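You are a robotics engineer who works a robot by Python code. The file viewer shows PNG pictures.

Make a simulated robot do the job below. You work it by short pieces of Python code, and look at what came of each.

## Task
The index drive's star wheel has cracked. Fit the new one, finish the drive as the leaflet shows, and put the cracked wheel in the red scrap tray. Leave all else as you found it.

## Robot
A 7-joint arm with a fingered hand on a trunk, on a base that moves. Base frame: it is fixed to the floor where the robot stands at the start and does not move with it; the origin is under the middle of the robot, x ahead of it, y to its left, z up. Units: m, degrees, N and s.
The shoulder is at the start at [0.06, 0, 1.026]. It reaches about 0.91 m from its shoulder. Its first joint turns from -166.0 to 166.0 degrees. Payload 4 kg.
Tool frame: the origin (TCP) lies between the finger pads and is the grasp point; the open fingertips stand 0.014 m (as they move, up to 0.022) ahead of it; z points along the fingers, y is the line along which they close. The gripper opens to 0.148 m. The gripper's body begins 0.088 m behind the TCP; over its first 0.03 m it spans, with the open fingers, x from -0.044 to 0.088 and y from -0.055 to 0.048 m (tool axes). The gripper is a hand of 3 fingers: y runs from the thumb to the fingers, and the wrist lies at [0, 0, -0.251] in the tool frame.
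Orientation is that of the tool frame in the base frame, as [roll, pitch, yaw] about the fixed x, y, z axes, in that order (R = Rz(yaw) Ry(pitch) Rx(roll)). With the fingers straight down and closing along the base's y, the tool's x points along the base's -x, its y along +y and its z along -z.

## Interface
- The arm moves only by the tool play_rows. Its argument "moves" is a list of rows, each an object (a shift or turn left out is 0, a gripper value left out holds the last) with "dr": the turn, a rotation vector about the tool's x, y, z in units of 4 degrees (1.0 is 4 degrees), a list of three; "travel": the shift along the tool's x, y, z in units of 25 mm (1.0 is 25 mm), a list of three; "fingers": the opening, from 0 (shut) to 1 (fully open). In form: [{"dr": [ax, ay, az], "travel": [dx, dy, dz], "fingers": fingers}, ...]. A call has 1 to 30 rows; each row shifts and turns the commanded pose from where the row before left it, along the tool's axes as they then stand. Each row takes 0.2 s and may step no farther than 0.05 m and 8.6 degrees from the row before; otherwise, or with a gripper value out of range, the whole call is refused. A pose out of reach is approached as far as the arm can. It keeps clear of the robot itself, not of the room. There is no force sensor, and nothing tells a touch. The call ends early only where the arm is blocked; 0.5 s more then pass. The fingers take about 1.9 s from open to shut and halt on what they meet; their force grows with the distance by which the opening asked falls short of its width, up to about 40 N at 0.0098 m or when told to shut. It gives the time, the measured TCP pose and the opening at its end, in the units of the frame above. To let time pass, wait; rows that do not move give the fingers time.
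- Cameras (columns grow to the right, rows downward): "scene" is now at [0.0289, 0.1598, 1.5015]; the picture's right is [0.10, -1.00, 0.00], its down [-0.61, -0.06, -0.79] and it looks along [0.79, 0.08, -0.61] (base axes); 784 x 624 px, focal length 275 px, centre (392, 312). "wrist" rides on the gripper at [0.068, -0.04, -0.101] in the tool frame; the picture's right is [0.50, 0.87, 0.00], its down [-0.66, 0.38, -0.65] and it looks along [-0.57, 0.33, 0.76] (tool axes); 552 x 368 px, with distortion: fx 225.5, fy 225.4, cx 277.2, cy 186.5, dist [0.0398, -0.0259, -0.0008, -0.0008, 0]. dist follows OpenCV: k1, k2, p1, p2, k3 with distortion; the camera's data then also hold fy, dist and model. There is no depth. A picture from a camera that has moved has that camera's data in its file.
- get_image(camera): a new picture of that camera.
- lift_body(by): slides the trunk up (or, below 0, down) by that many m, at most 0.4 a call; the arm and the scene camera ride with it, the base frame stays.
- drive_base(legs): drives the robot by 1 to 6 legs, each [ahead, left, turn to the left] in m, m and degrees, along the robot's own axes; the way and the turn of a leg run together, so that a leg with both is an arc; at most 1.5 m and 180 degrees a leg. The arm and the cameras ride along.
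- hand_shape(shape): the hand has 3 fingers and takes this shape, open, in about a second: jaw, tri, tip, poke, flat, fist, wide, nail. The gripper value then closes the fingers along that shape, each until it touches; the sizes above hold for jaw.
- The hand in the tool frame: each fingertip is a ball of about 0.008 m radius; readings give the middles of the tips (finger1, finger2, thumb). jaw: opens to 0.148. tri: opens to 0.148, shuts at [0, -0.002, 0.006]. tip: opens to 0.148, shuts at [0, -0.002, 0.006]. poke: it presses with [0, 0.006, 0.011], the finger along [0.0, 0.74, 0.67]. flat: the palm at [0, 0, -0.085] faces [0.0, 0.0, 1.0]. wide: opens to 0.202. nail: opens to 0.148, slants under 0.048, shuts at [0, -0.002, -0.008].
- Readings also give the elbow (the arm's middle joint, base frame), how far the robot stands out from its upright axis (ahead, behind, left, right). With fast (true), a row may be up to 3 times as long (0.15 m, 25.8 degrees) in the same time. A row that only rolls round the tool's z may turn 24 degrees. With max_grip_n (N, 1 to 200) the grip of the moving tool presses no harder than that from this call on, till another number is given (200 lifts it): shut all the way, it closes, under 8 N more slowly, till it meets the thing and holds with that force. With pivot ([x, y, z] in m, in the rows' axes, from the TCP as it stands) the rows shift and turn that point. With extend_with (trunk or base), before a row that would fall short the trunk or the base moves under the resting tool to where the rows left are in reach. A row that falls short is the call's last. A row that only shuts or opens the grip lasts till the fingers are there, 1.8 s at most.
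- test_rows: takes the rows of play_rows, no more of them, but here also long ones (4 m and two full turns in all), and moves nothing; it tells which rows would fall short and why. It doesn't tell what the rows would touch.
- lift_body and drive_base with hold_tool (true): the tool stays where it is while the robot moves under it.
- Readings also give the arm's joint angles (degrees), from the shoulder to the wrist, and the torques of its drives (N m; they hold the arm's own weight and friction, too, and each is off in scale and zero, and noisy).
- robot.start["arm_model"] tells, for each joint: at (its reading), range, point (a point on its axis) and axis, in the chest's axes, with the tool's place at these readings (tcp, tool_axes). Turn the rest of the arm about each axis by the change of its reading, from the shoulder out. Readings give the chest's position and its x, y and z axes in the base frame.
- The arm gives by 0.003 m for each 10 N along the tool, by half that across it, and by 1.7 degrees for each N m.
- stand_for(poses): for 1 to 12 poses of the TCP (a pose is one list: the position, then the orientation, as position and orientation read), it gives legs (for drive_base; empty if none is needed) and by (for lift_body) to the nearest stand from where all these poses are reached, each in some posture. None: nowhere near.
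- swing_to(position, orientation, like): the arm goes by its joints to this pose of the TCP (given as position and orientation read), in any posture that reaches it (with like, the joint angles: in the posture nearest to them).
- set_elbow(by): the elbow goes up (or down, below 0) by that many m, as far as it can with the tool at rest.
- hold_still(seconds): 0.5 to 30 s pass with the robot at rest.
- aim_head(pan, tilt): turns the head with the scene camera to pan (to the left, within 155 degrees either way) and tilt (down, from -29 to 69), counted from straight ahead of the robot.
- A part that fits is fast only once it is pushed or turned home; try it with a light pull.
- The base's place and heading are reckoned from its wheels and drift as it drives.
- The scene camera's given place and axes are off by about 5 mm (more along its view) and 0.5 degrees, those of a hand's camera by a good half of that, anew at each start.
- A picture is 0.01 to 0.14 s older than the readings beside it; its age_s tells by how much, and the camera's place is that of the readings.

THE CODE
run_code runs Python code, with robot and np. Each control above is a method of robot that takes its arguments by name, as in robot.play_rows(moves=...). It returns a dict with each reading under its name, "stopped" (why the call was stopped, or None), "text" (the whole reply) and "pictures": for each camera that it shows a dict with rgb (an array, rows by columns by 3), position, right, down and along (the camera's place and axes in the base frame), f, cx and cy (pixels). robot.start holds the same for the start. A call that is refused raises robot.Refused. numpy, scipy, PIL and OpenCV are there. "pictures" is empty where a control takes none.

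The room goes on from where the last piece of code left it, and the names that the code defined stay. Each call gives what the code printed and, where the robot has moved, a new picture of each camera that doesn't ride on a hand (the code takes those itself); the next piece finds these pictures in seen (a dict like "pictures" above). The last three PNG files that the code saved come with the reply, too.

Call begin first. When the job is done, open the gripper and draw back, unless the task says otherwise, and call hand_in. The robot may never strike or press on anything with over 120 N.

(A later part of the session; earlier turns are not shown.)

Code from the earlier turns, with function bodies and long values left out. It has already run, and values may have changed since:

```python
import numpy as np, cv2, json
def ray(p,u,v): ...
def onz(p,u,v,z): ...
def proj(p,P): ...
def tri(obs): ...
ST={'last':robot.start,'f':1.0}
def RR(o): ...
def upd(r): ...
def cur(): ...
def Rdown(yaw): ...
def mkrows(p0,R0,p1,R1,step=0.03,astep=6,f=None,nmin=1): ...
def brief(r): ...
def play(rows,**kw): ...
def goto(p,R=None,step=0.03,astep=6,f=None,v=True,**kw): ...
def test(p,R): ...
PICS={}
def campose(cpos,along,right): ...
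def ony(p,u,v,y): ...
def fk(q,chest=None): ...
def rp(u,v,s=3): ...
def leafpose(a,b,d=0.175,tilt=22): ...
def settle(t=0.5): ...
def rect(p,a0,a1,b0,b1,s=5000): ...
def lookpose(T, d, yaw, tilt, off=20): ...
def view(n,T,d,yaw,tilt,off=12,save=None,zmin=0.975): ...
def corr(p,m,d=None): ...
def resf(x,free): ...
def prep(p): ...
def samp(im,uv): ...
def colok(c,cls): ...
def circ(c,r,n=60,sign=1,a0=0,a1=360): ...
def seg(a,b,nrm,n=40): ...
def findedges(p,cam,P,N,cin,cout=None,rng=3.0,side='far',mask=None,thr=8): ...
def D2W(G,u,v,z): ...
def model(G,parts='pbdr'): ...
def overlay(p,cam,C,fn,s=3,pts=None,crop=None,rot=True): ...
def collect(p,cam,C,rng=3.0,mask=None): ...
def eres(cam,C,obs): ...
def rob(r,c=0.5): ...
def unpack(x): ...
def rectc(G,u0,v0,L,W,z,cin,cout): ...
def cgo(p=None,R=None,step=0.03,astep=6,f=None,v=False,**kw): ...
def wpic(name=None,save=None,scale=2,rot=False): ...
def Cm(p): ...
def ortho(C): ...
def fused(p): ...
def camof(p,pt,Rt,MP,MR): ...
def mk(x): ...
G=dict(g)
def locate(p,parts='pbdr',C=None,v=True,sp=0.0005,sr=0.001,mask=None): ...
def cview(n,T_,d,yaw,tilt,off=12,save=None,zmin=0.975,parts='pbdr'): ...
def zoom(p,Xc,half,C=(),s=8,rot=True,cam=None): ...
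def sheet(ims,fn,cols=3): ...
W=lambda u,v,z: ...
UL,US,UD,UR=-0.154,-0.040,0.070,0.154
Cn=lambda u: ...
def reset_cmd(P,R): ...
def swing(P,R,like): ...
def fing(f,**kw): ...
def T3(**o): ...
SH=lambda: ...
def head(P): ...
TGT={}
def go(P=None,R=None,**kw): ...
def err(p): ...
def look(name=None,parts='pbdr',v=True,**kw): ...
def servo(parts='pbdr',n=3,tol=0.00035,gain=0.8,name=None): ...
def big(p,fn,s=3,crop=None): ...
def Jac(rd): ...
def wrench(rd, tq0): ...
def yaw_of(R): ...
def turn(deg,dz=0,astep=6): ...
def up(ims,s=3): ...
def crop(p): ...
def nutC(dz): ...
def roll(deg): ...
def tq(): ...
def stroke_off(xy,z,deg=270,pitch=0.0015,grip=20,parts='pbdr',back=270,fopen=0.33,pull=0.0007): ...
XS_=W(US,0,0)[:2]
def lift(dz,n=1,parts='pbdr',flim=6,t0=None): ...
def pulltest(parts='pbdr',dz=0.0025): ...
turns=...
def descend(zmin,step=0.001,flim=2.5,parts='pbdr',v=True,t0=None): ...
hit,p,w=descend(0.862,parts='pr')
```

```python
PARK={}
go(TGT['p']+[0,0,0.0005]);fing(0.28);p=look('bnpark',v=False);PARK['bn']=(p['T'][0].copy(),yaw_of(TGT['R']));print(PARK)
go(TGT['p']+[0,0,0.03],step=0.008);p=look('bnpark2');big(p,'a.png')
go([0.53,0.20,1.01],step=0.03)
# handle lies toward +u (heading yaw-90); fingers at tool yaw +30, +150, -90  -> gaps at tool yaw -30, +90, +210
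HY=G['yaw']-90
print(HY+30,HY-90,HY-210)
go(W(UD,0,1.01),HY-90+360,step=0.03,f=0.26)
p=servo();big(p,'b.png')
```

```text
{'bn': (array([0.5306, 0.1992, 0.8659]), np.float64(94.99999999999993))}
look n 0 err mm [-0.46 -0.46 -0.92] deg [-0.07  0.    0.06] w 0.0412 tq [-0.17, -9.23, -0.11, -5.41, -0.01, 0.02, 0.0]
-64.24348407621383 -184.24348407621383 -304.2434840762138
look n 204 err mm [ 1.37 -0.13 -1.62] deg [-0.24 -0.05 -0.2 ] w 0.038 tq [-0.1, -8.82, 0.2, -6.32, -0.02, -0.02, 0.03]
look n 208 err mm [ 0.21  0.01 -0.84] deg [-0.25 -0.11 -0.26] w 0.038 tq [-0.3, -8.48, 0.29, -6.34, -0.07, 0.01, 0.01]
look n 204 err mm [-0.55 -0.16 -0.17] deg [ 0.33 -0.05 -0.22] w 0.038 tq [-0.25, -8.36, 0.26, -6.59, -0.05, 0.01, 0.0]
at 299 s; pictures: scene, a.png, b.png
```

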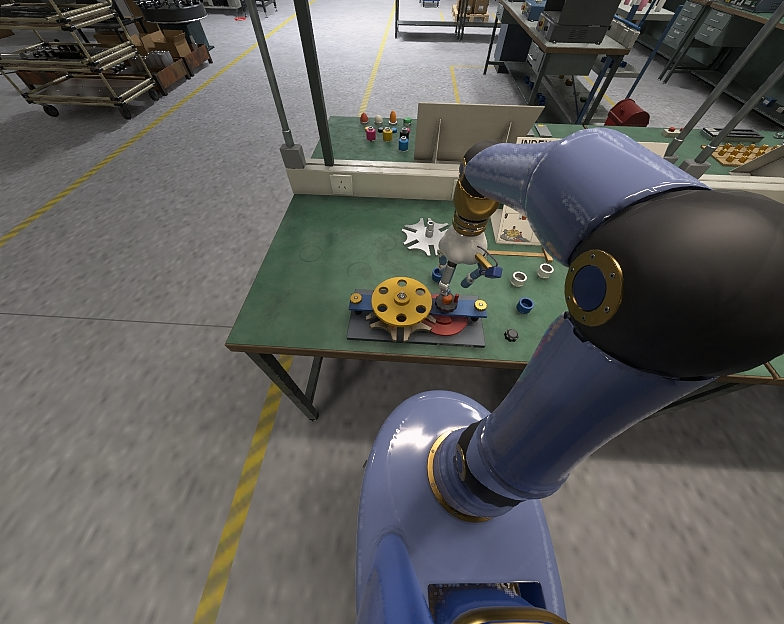

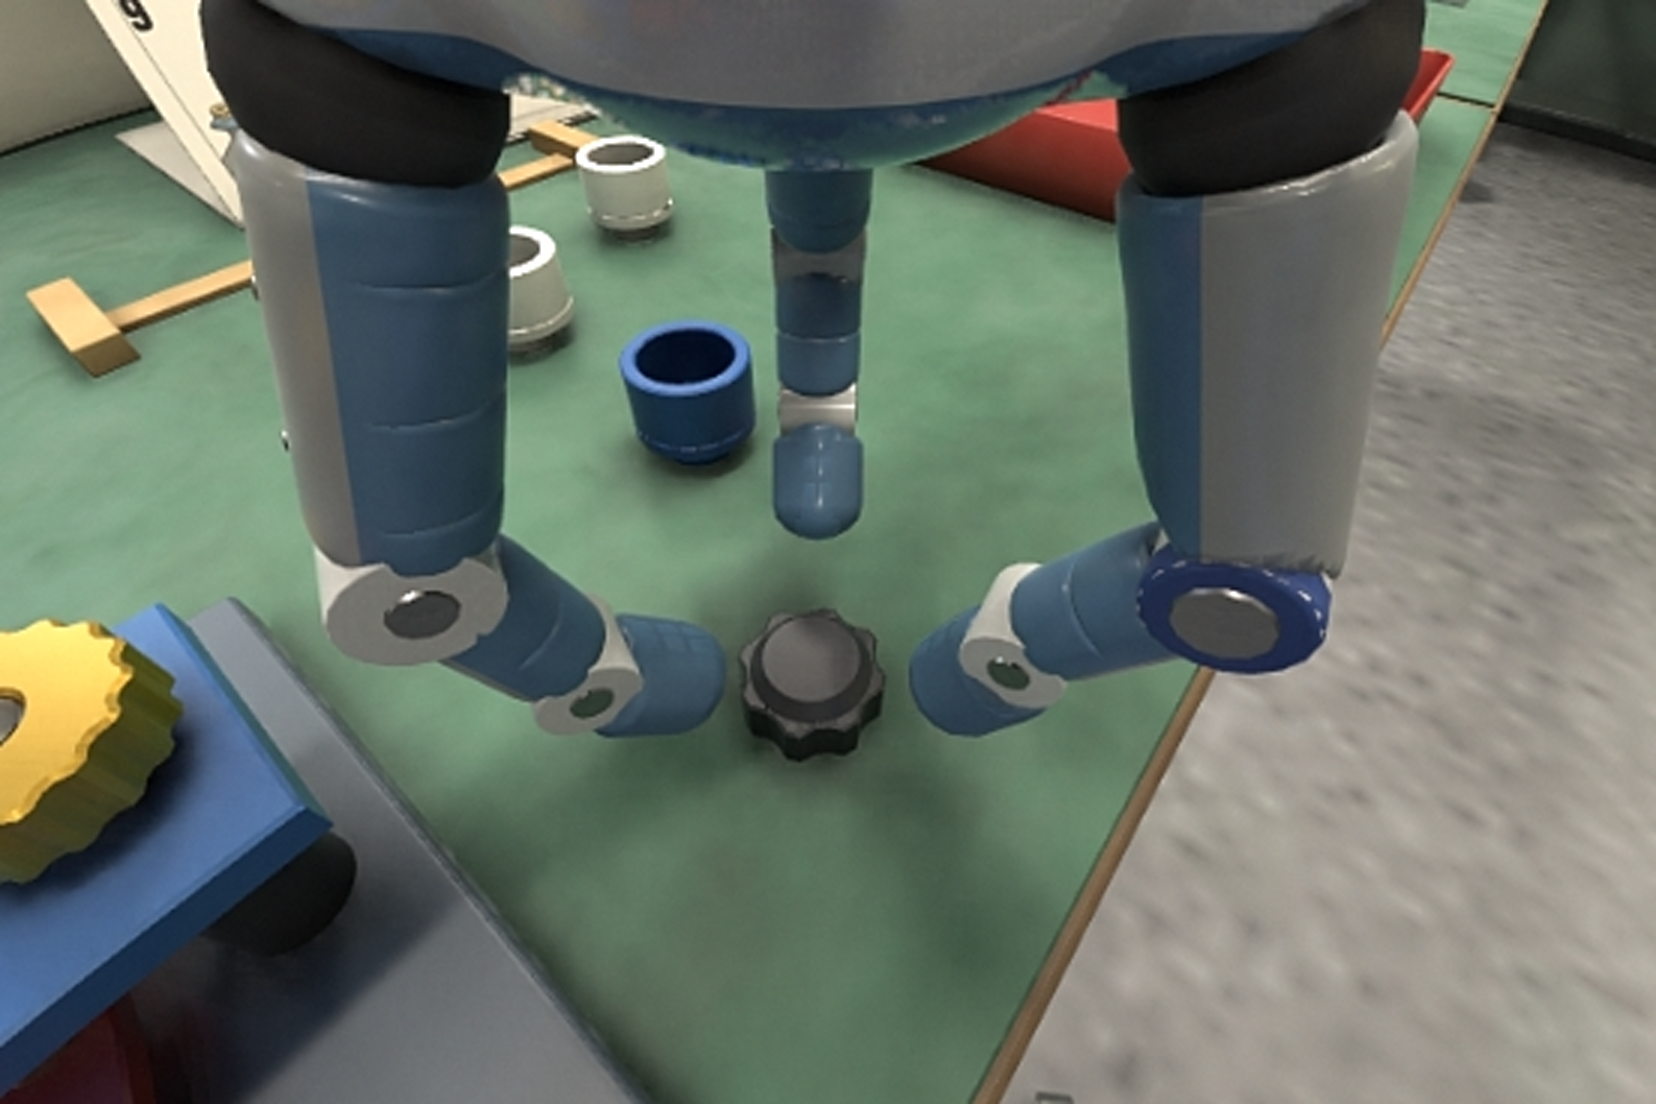

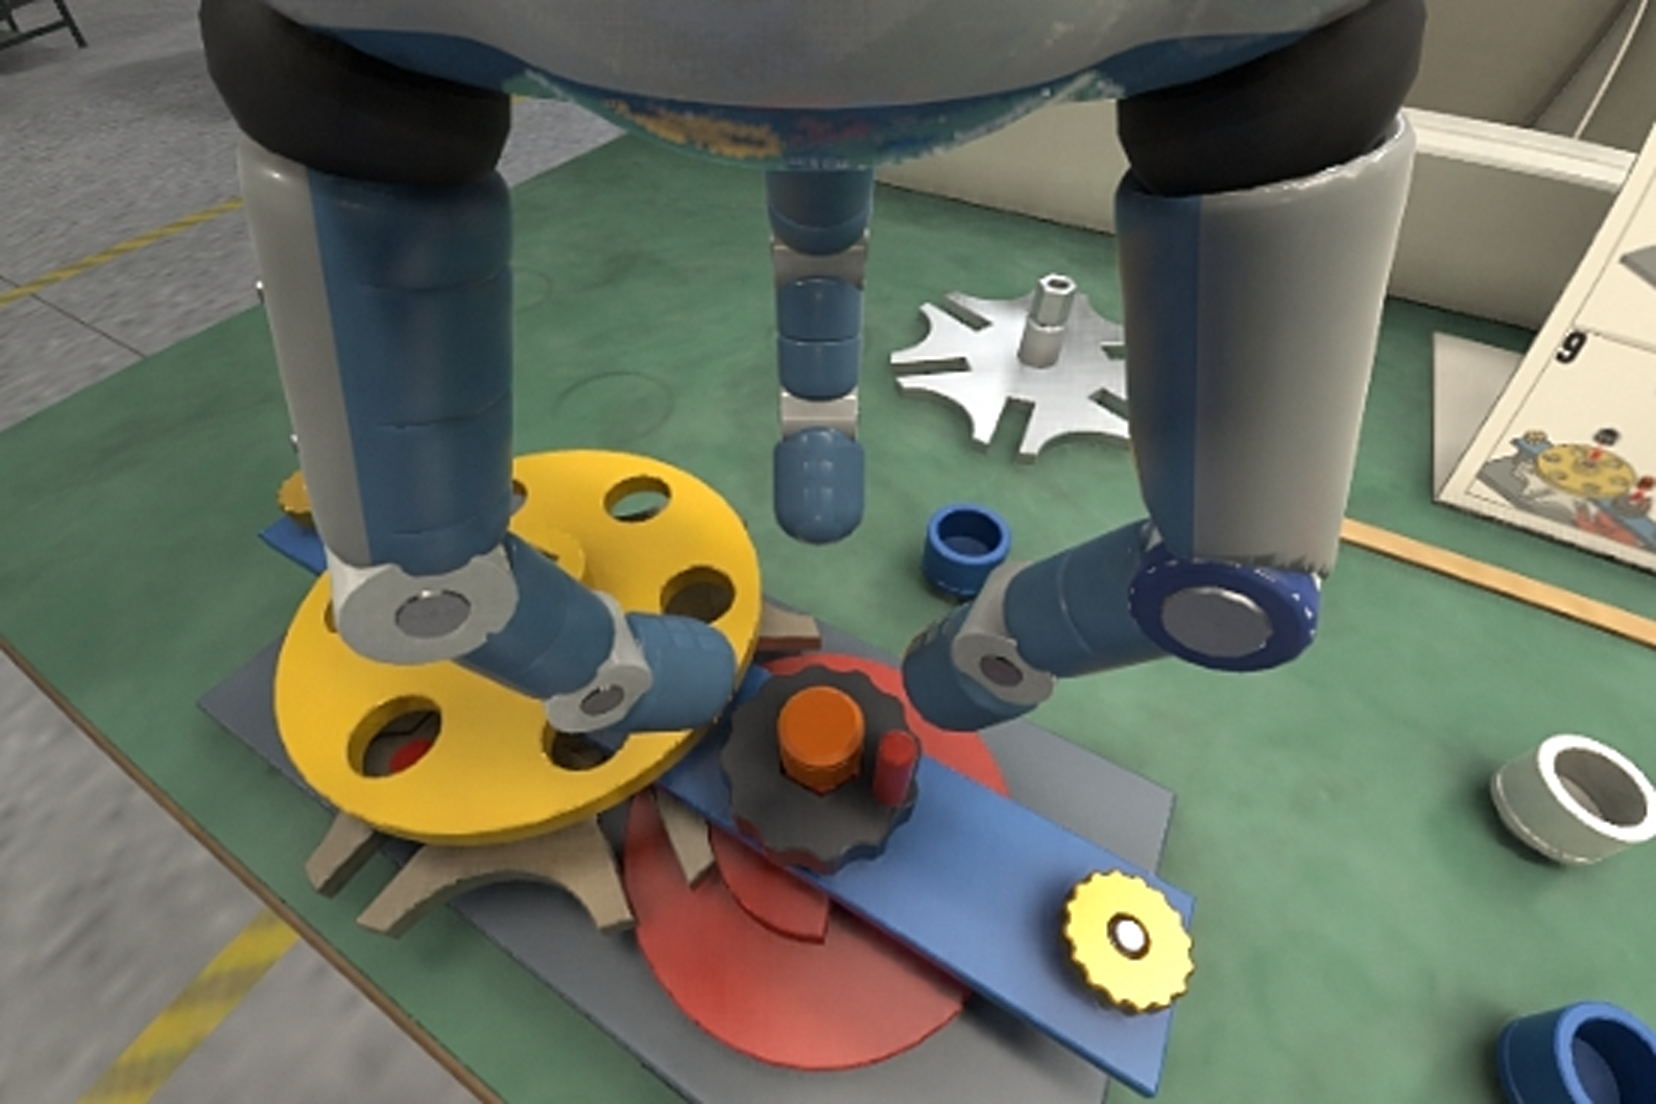

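```python
go(W(UD,0,0.99),HY+210,step=0.01)
p=servo(n=2);big(p,'a.png',5,(130,0,430,210))
go(W(UD,0,0.9505),step=0.008)
p=servo(n=3);big(p,'b.png',5,(130,20,430,230));ST['t0']=tq()
```

```text
look n 145 err mm [-0.21  0.03  0.25] deg [0.18 0.21 0.07] w 0.038 tq [-0.18, -9.01, 0.05, -6.18, -0.03, 0.05, -0.03]
look n 99 err mm [-0.85  0.22  0.77] deg [0.18 0.23 0.05] w 0.038 tq [-0.28, -9.49, 0.21, -5.95, -0.02, 0.03, -0.02]
look n 103 err mm [ 0.15 -0.59  0.7 ] deg [0.22 0.26 0.1 ] w 0.0377 tq [-0.04, -8.98, 0.27, -5.6, -0.07, 0.08, 0.04]
look n 100 err mm [-0.52 -0.34  0.37] deg [ 0.19 -0.39  0.12] w 0.0388 tq [-0.34, -8.12, 0.34, -4.66, -0.04, 0.05, 0.05]
at 306 s; pictures: scene, a.png, b.png
```

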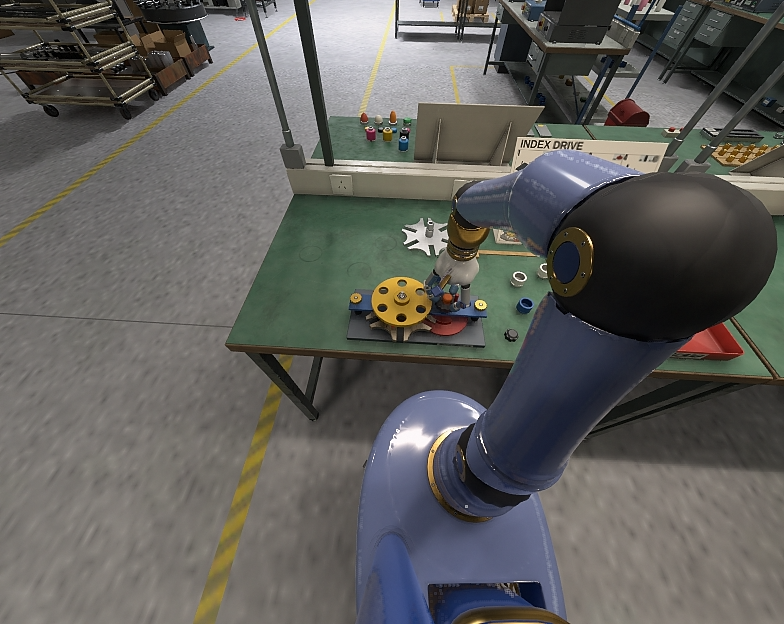

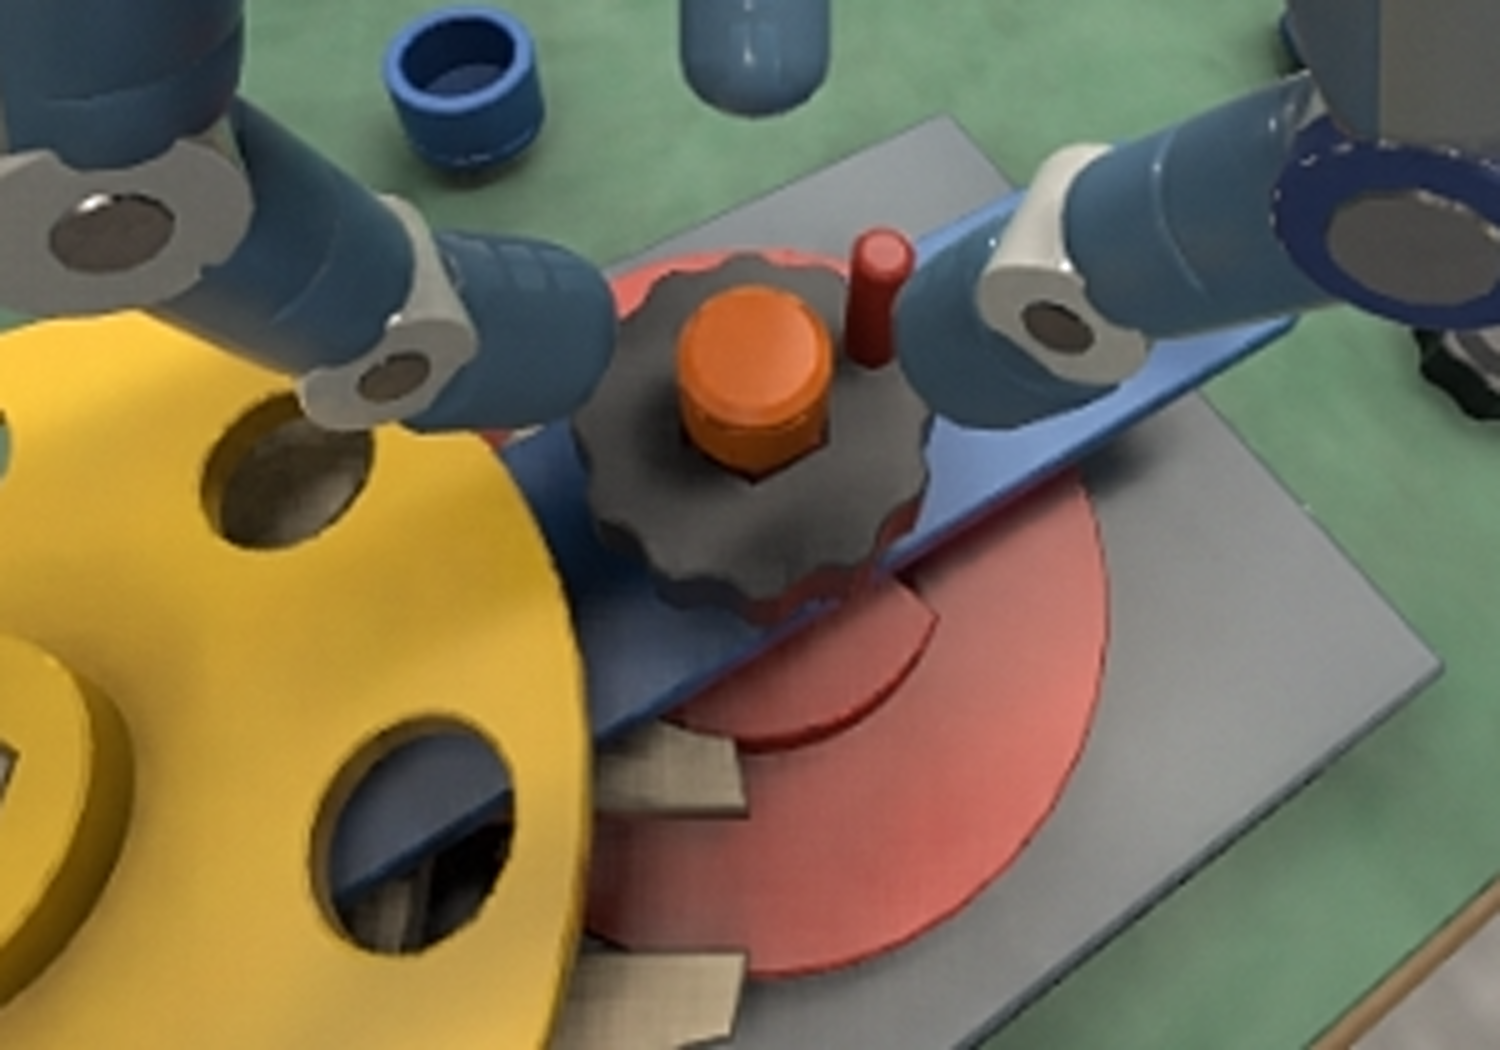

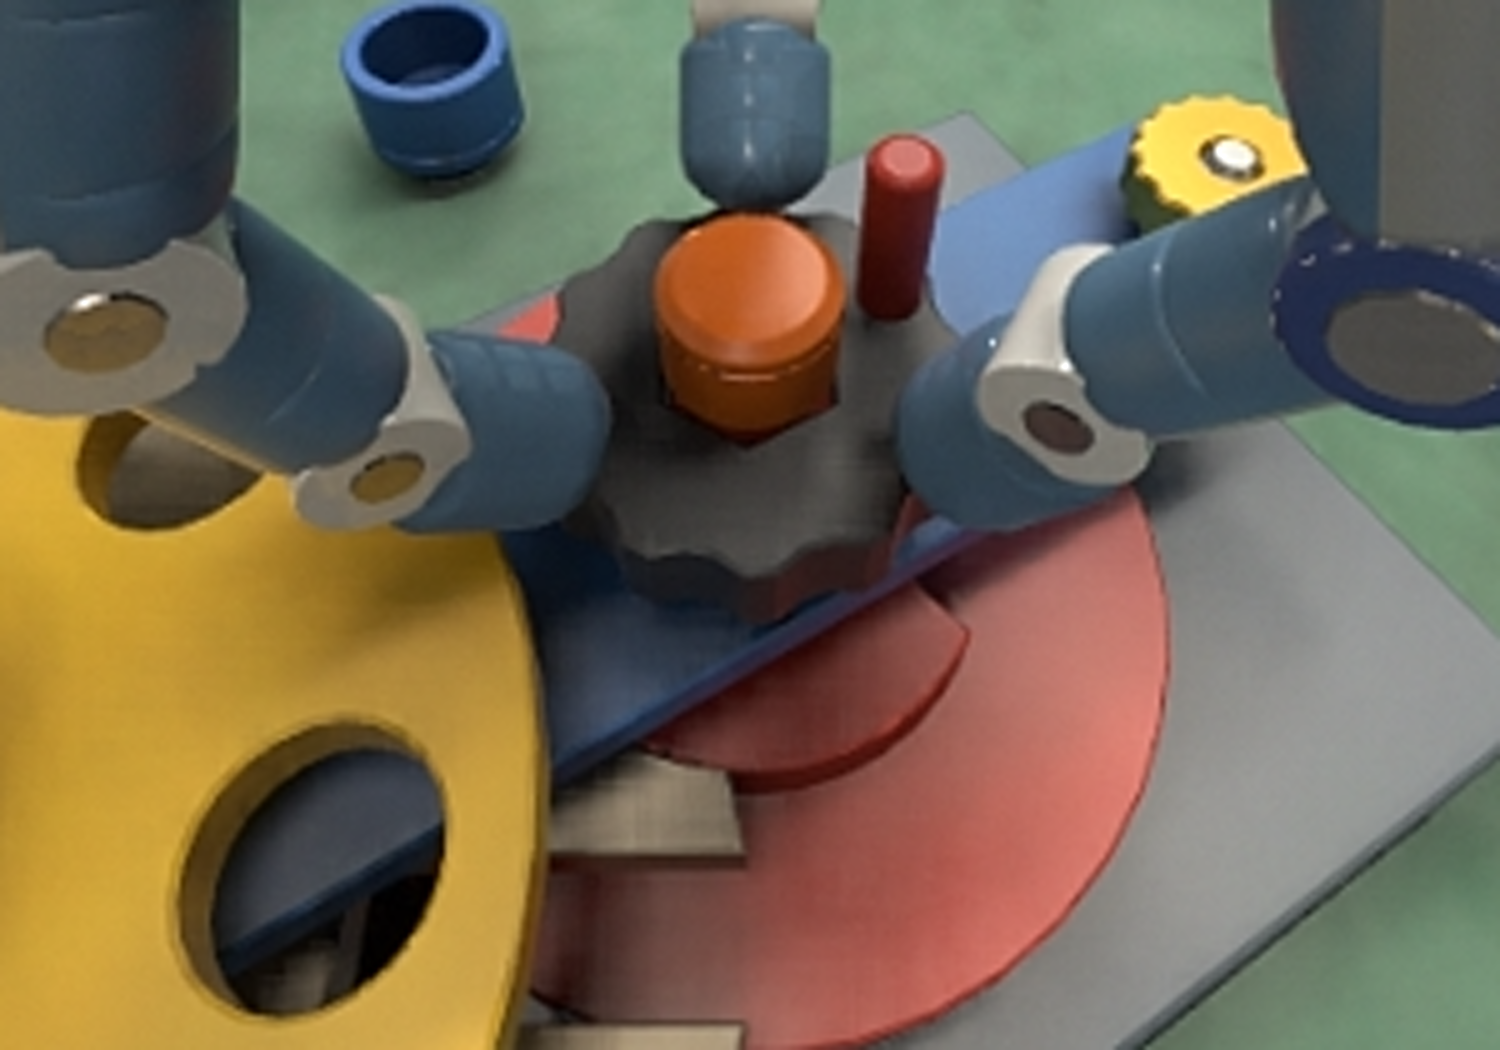

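```python
go(W(UD,0,0.9522));p=look();ST['t0']=tq()
fing(0,max_grip_n=30);p=look('oc0');print(wrench(ST['last'],ST['t0']),ST['last']['fingertips'])
p,w=lift(0.001,7,flim=16)
big(p,'a.png',5,(130,20,430,230))
```

```text
look n 99 err mm [-0.68  0.03 -1.03] deg [ 0.18 -0.32  0.13] w 0.039 tq [-0.18, -9.1, 0.31, -5.92, -0.02, -0.01, -0.02]
look n 115 err mm [ 1.01  0.09 -1.88] deg [ 0.3  -0.4   0.08] w 0.0229 tq [0.39, -10.39, -0.36, -5.03, -0.24, 0.62, -0.03]
[-2.8304 -1.4309  2.3003 -0.012 ] [[0.0121, 0.0084, 0.0053], [-0.0132, 0.0069, 0.0049], [0.0001, -0.0175, 0.0032]]
  z 0.9532 F [-3.24 -0.49  4.85 -0.01] err [ 0.94  0.11 -2.73] w 0.0229
  z 0.9542 F [-3.38 -0.34  7.06 -0.02] err [ 0.98  0.05 -3.49] w 0.0229
  z 0.9552 F [-2.71  0.15  1.08 -0.  ] err [ 1.08 -0.04 -1.01] w 0.0232
  z 0.9562 F [-2.63  0.32  0.37 -0.03] err [ 0.82  0.05 -1.79] w 0.0232
  z 0.9572 F [-2.78  0.03  0.92 -0.03] err [ 0.77 -0.02 -1.55] w 0.0232
  z 0.9582 F [-0.84  0.13  0.92 -0.02] err [ 0.86  0.17 -0.82] w 0.0232
  z 0.9592 F [-2.65  0.37  1.06  0.  ] err [ 0.71  0.2  -1.25] w 0.023
at 315 s; pictures: scene, a.png
```

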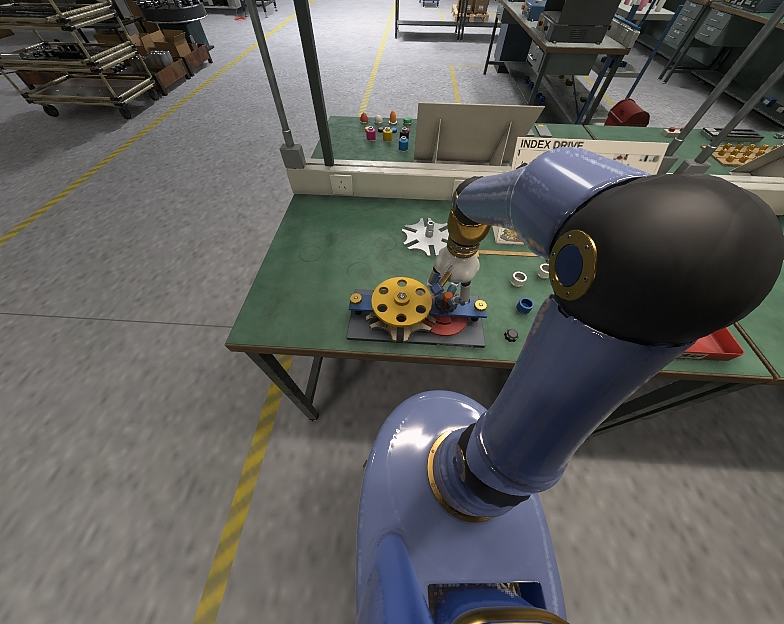

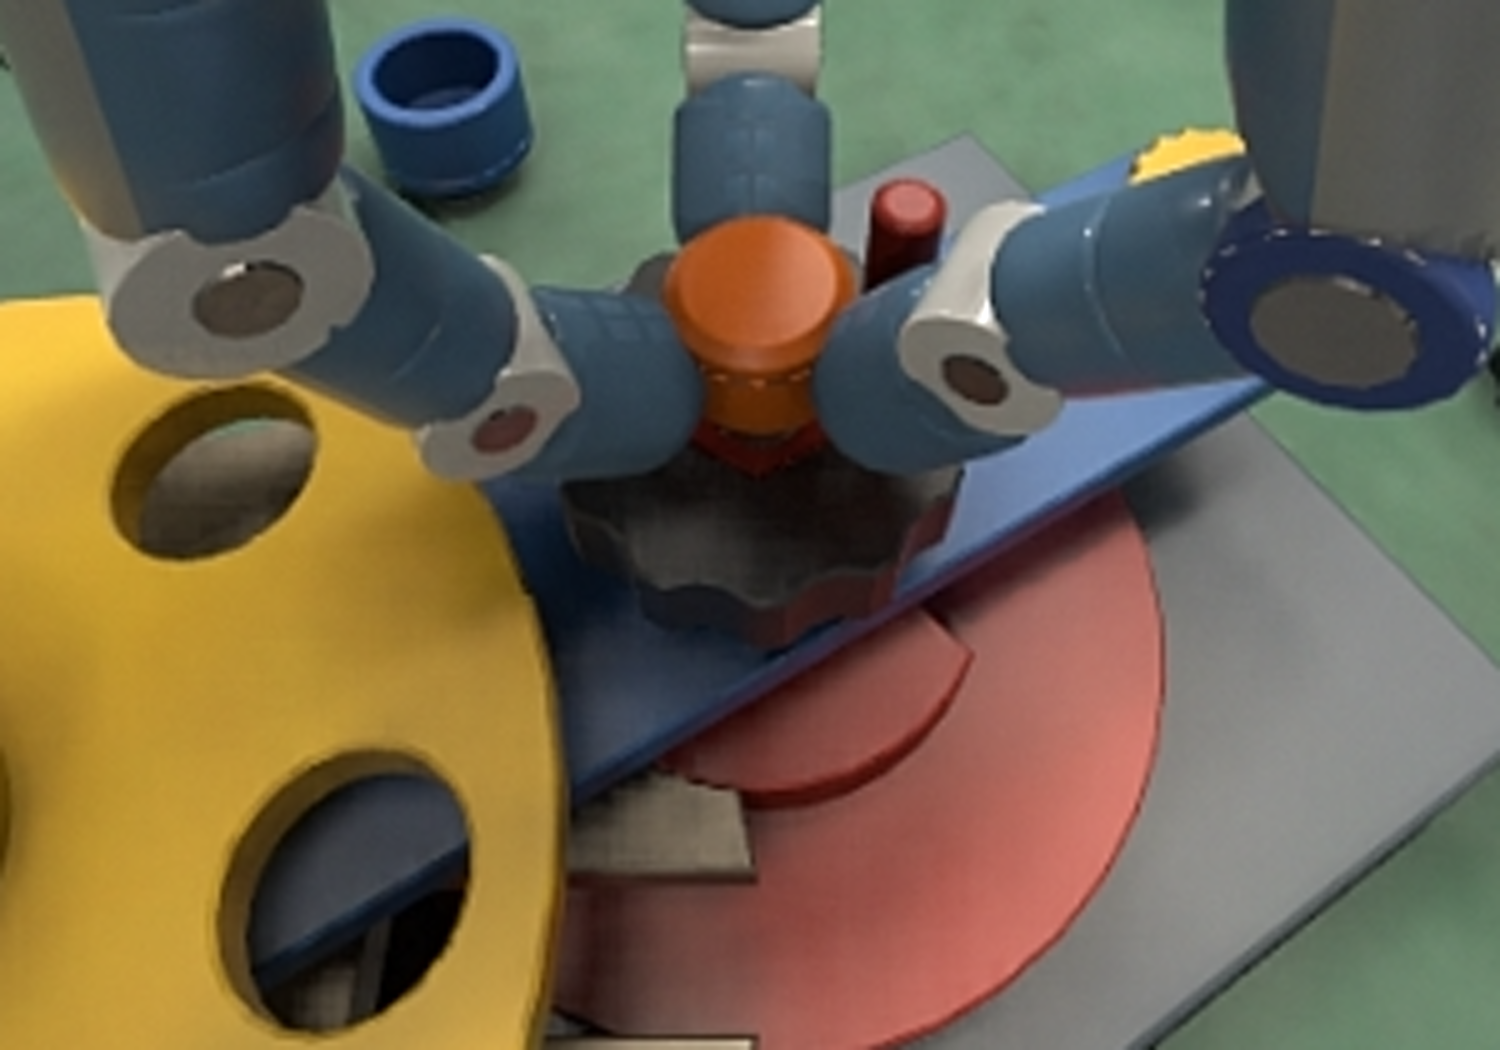

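```python
p,w=lift(0.003,4,flim=8)
go(TGT['p']+[0,0,0.035],step=0.01);p=look('ocfree');big(p,'a.png',5,(130,0,430,210))
go([0.525,0.125,1.01],step=0.03)
go([0.525,0.125,0.885],step=0.02)
go([0.525,0.125,0.873],step=0.004)
hit,p,w=descend(0.862,parts='pr',flim=2)
big(p,'c.png',5,(130,20,430,230))
```

```text
z 0.9622 F [ 0.05  0.12 -0.17 -0.03] err [-0.26  0.22 -0.69] w 0.023
  z 0.9652 F [ 0.05 -0.03 -0.12 -0.02] err [-0.27  0.35 -0.9 ] w 0.023
  z 0.9682 F [ 0.   -0.13 -0.2  -0.04] err [-0.31  0.3  -1.14] w 0.023
  z 0.9712 F [0.06 0.14 0.51 0.02] err [-0.1   0.44 -1.42] w 0.023
look n 131 err mm [-0.16 -0.24 -1.25] deg [ 0.22 -0.35  0.09] w 0.0232 tq [-0.24, -8.47, 0.32, -6.37, -0.04, 0.04, 0.0]
  z 0.872 true 0.8704 F [-0.08 -0.19 -0.55 -0.02] err [-1.1   0.87 -1.62]
  z 0.871 true 0.8702 F [ 0.09 -0.13 -0.61 -0.01] err [-1.08  0.87 -0.84]
  z 0.87 true 0.8691 F [ 0.16 -0.15 -0.59 -0.  ] err [-1.75  0.69 -0.85]
  z 0.869 true 0.8691 F [-0.16 -0.18 -0.62 -0.02] err [-2.32  0.82  0.08]
  z 0.868 true 0.8664 F [-0.08 -0.17 -0.48  0.01] err [-1.77  0.68 -1.59]
  z 0.867 true 0.8663 F [-0.09 -0.14 -0.7  -0.01] err [-1.92  0.82 -0.68]
  z 0.866 true 0.8661 F [-0.13 -0.21 -0.3  -0.04] err [-1.87  0.82  0.11]
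  z 0.865 true 0.8641 F [-0.15  0.04 -0.76 -0.02] err [-2.29  0.96 -0.95]
  z 0.864 true 0.8635 F [-0.1  -0.35 -1.83 -0.02] err [-2.19  1.07 -0.5 ]
  z 0.863 true 0.8636 F [-0.11 -0.66 -3.79 -0.03] err [-2.23 -0.03  0.64]
at 336 s; pictures: scene, a.png, c.png
```

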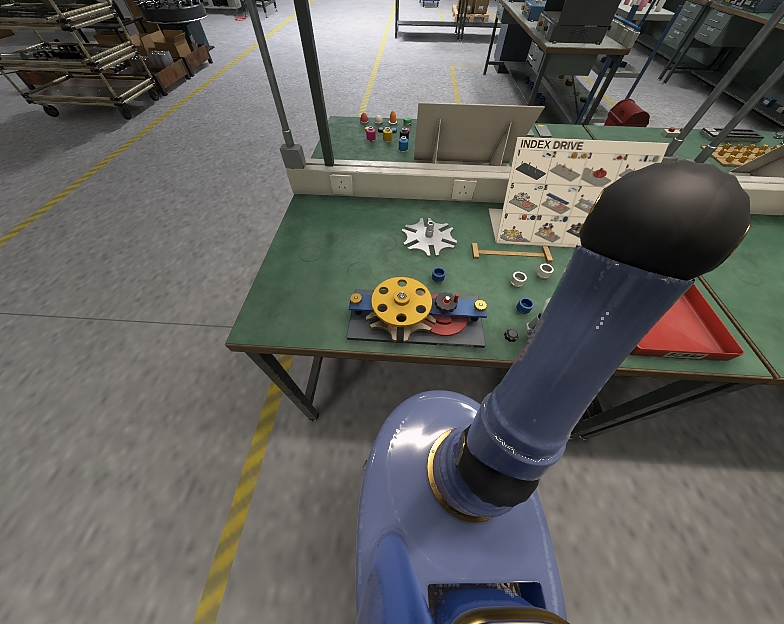

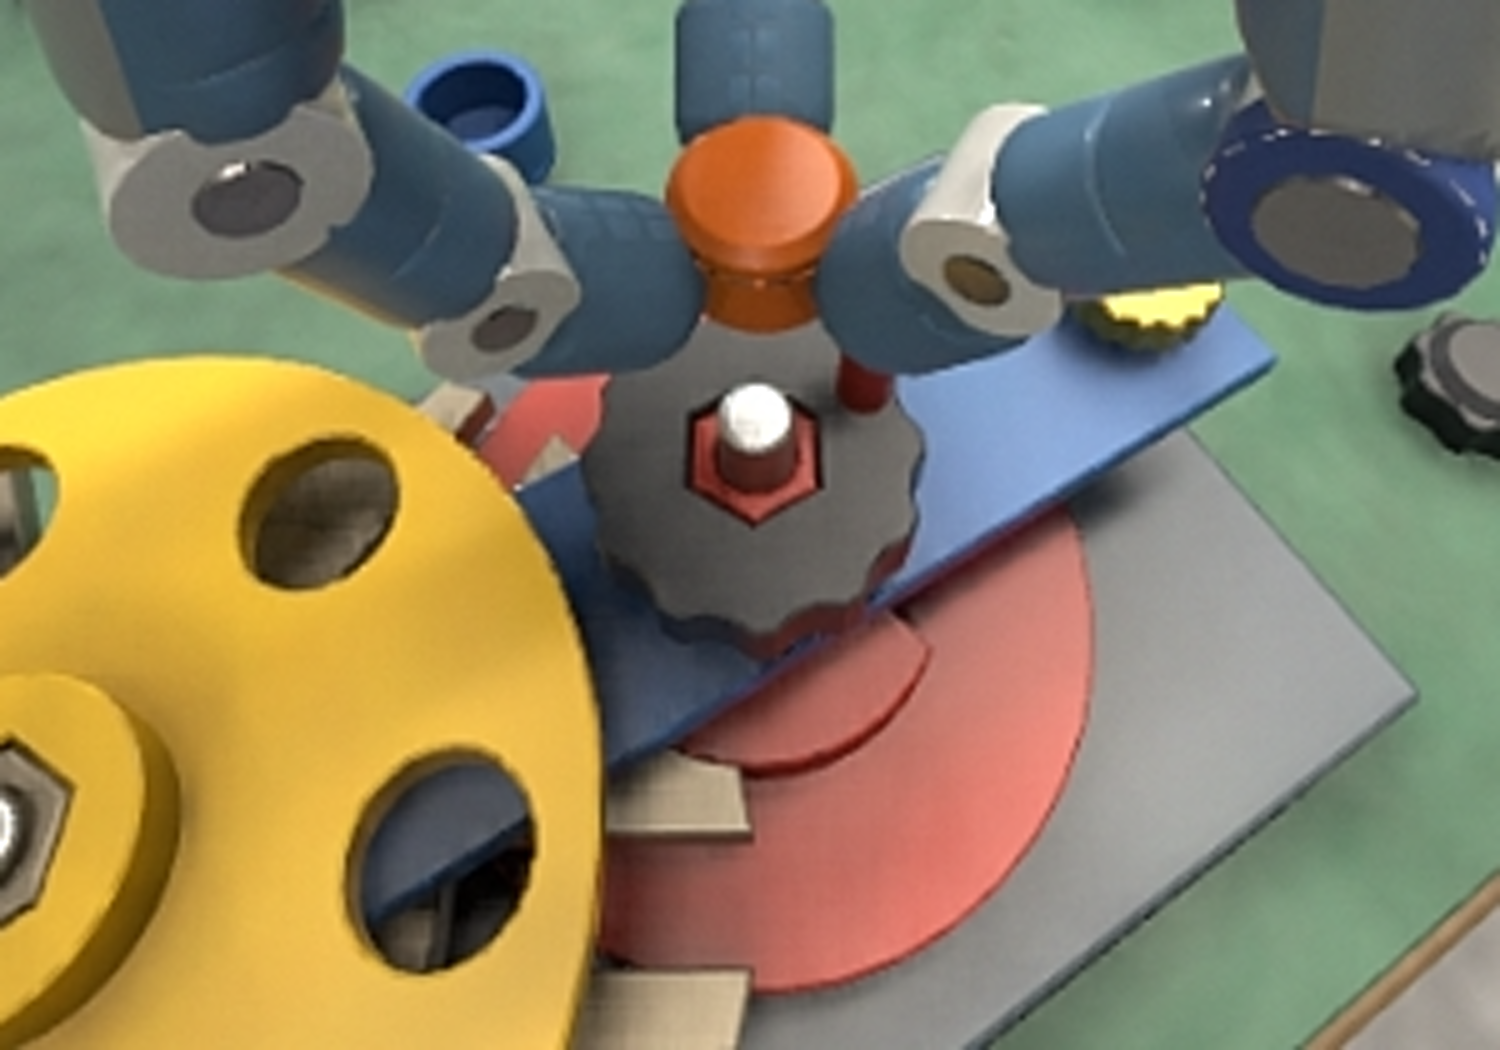

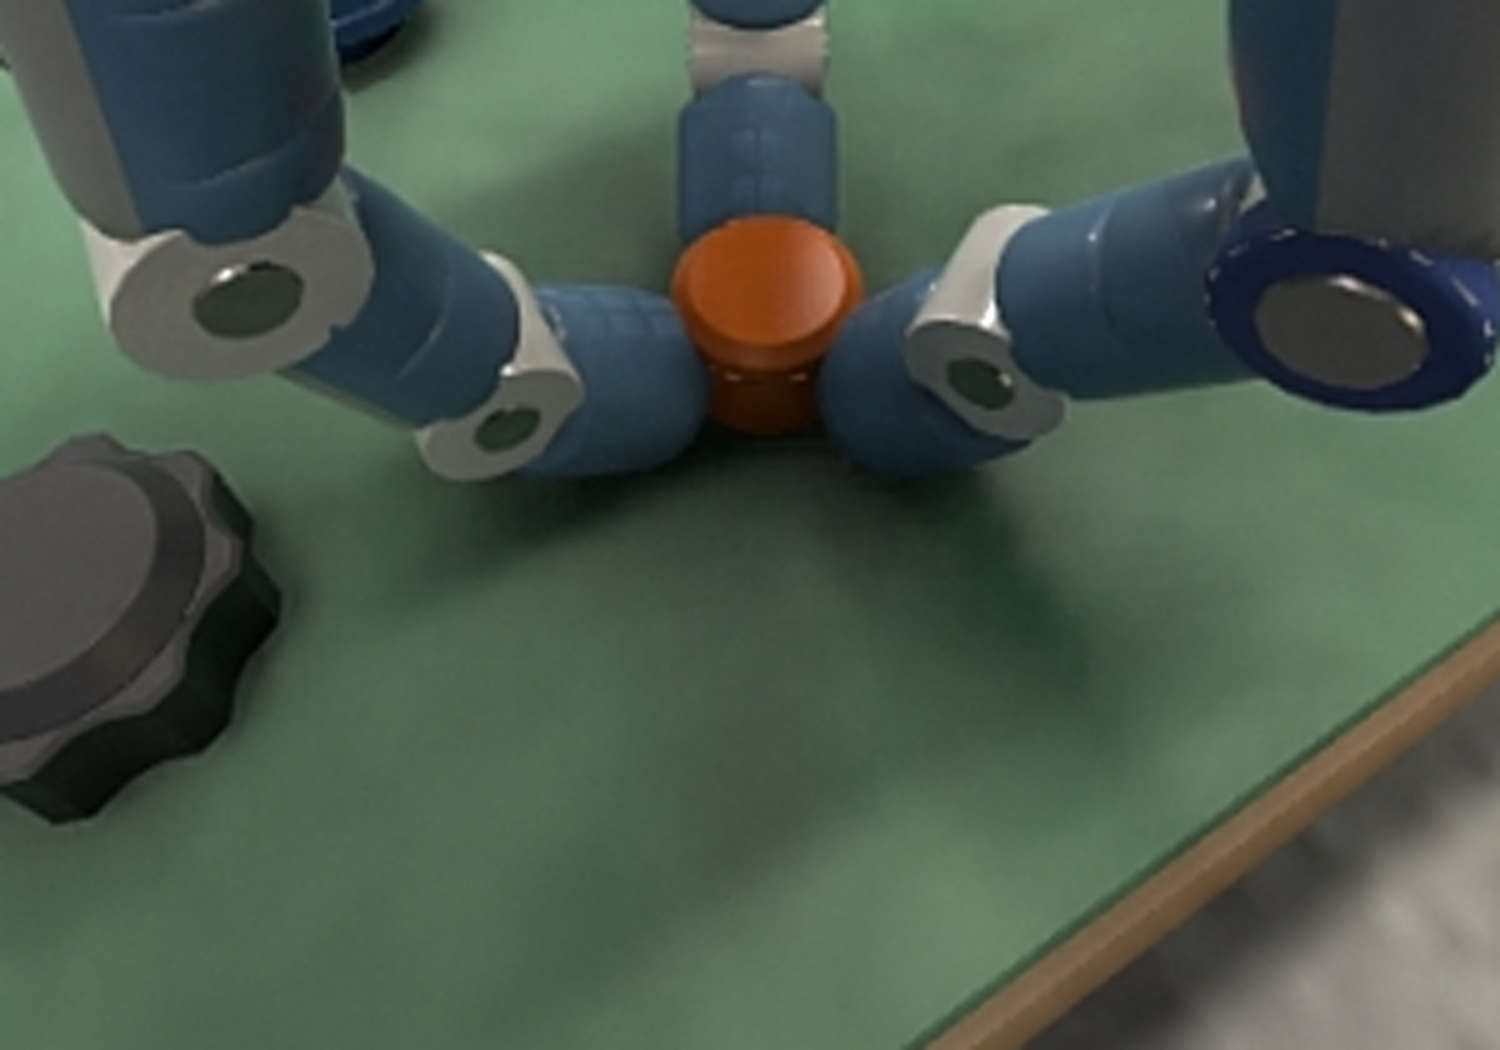

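```python
go(TGT['p']+[0,0,0.001]);fing(0.23);p=look('ocpark',v=False);PARK['oc']=(p['T'][0].copy(),yaw_of(TGT['R']));print(PARK['oc'])
go(TGT['p']+[0,0,0.03],step=0.008);p=look('ocpark2')
go([0.525,0.125,1.02],step=0.03,f=0.7)
go(W(UD,0,1.0),150,f=1.0);p=look('K0');
go(W(UD,0,1.0),60);p=look('K1')
go(W(US,0,1.0),60);p=look('K2')
go(W(US,0,1.0),150);p=look('K3')
def hexc(c,af,a0,n=8):
    R_=af/np.sqrt(3);a=np.radians(a0+60*np.arange(7));V=np.array(c)+R_*np.stack([np.cos(a),np.sin(a),0*a],1)
    return np.concatenate([np.linspace(V[i],V[i+1],n,endpoint=False) for i in range(6)])
Co=[circ(W(UD,0,0.9355),0.027,40),hexc(W(UD,0,0.9355),0.022,HY),circ(W(UD,0,0.946),0.005,20)]
Cs=[circ(W(US,0,0.9435),0.019,40),hexc(W(US,0,0.9435),0.020,HY),circ(W(US,0,0.956),0.003,20)]
sheet([zoom(PICS[n],W(UD,0,0.935),45,Co,6) for n in('K0','K1','ocfree')]+[zoom(PICS[n],W(US,0,0.945),34,Cs,8) for n in('K2','K3','bnfree')],'a.png')
```

```text
(array([0.5231, 0.1266, 0.8645]), np.float64(115.75651592378617))
look n 0 err mm [-1.81  0.91 -0.7 ] deg [-0.16 -0.26  0.07] w 0.0338 tq [-0.12, -10.49, -0.5, -5.14, -0.02, 0.0, 0.01]
look n 184 err mm [ 0.08  0.96 -2.53] deg [0.05 0.06 0.05] w 0.148 tq [0.01, -8.79, 0.26, -6.1, -0.03, 0.03, -0.04]
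look n 232 err mm [-0.48  0.64 -1.41] deg [ 0.03 -0.25  0.03] w 0.148 tq [-0.34, -8.72, 0.26, -6.44, 0.01, -0.02, -0.04]
look n 278 err mm [-0.14 -0.53 -1.06] deg [ 0.04 -0.27  0.04] w 0.148 tq [-0.23, -10.26, 0.3, -6.25, 0.0, -0.03, -0.03]
look n 217 err mm [ 0.63 -0.1  -1.65] deg [ 0.03 -0.3   0.13] w 0.148 tq [-0.4, -9.91, 0.37, -6.42, -0.02, 0.04, 0.06]
at 354 s; pictures: scene, a.png
```

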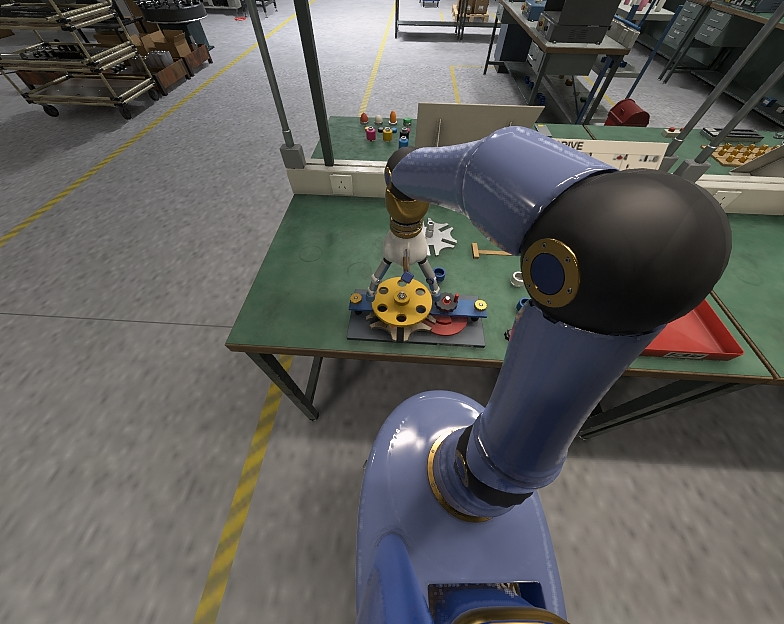

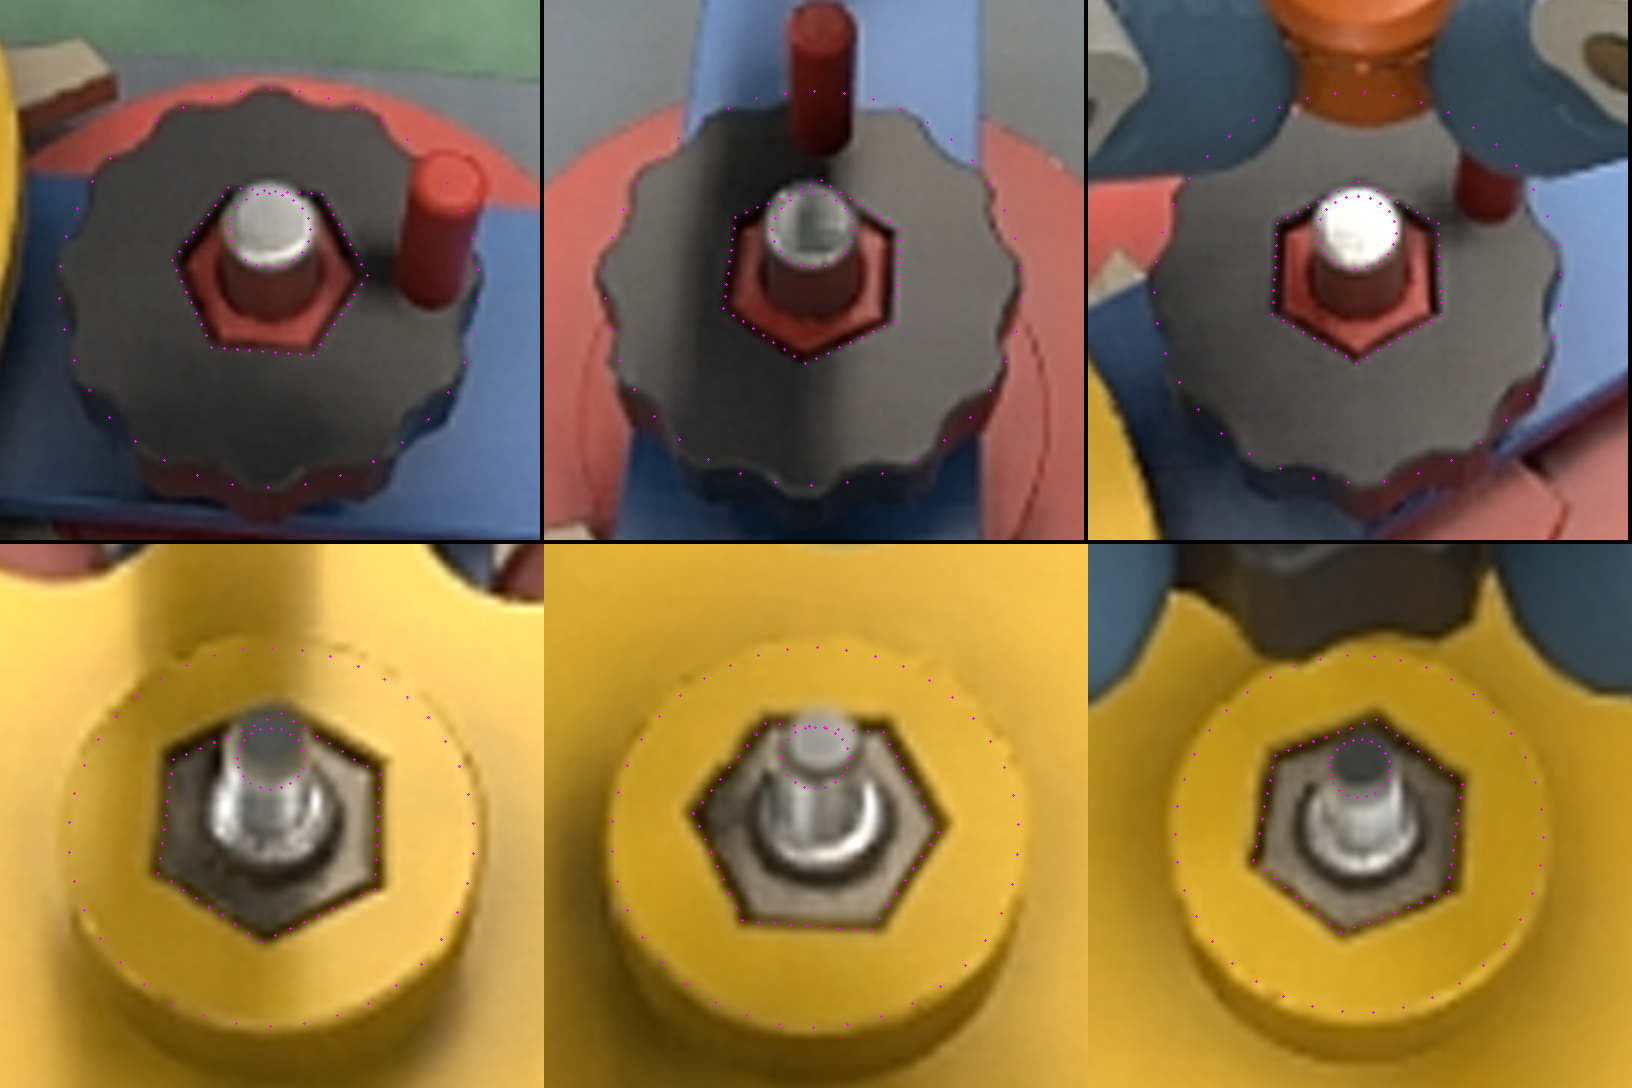

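```python
go(W(US,0,0.97),150,f=0.38,step=0.01);p=servo(n=2)
go(W(US,0,0.9462),step=0.006);p=servo(n=3,name='dl0');ST['t0']=tq();big(p,'a.png',5,(130,20,430,230))
fing(0,max_grip_n=30);p=look('dl1');print(wrench(ST['last'],ST['t0']),ST['last']['fingertips'])
p,w=lift(0.0015,5,parts='pbr',flim=12)
big(p,'b.png',3)
```

```text
look n 166 err mm [ 1.07  0.13 -1.27] deg [ 0.06 -0.22  0.08] w 0.0593 tq [-0.19, -10.47, 0.47, -6.23, 0.01, -0.01, 0.0]
look n 164 err mm [ 0.09  0.23 -0.5 ] deg [ 0.05 -0.24  0.07] w 0.0561 tq [-0.06, -10.1, 0.45, -6.13, -0.05, 0.01, 0.02]
look n 137 err mm [ 0.07 -0.    0.95] deg [ 0.05 -0.2   0.04] w 0.056 tq [-0.16, -9.76, 0.4, -5.21, -0.07, -0.03, 0.03]
look n 142 err mm [ 0.05 -0.22  0.76] deg [ 0.05 -0.21  0.04] w 0.0562 tq [-0.67, -8.48, 0.68, -4.94, -0.02, 0.03, 0.04]
look n 141 err mm [ 0.39 -0.27  0.96] deg [0.18 0.25 0.13] w 0.0559 tq [-0.53, -8.48, 0.68, -3.66, 0.01, 0.1, 0.06]
look n 141 err mm [-0.15 -0.26  1.27] deg [-0.02  0.22  0.07] w 0.0354 tq [0.06, -8.59, 0.51, -4.2, 0.01, -0.31, -0.02]
[ 1.6405  0.1443 -0.2324  0.0331] [[0.0235, 0.0131, 0.0062], [-0.0242, 0.0125, 0.006], [-0.0002, -0.0268, 0.0057]]
  z 0.9477 F [2.93 2.27 6.1  0.04] err [-0.85  0.1  -1.38] w 0.035
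  z 0.9492 F [1.26 2.61 8.09 0.03] err [-0.99  0.14 -2.83] w 0.0353
  z 0.9507 F [ 2.54  2.27 11.93  0.02] err [-0.72 -0.11 -3.53] w 0.0349
  z 0.9522 F [ 1.7   0.89 11.39  0.04] err [-0.9  -0.05 -2.67] w 0.0351
  z 0.9537 F [ 2.12  2.06 11.53  0.04] err [-1.11  0.65 -2.82] w 0.0351
at 367 s; pictures: scene, a.png, b.png
```

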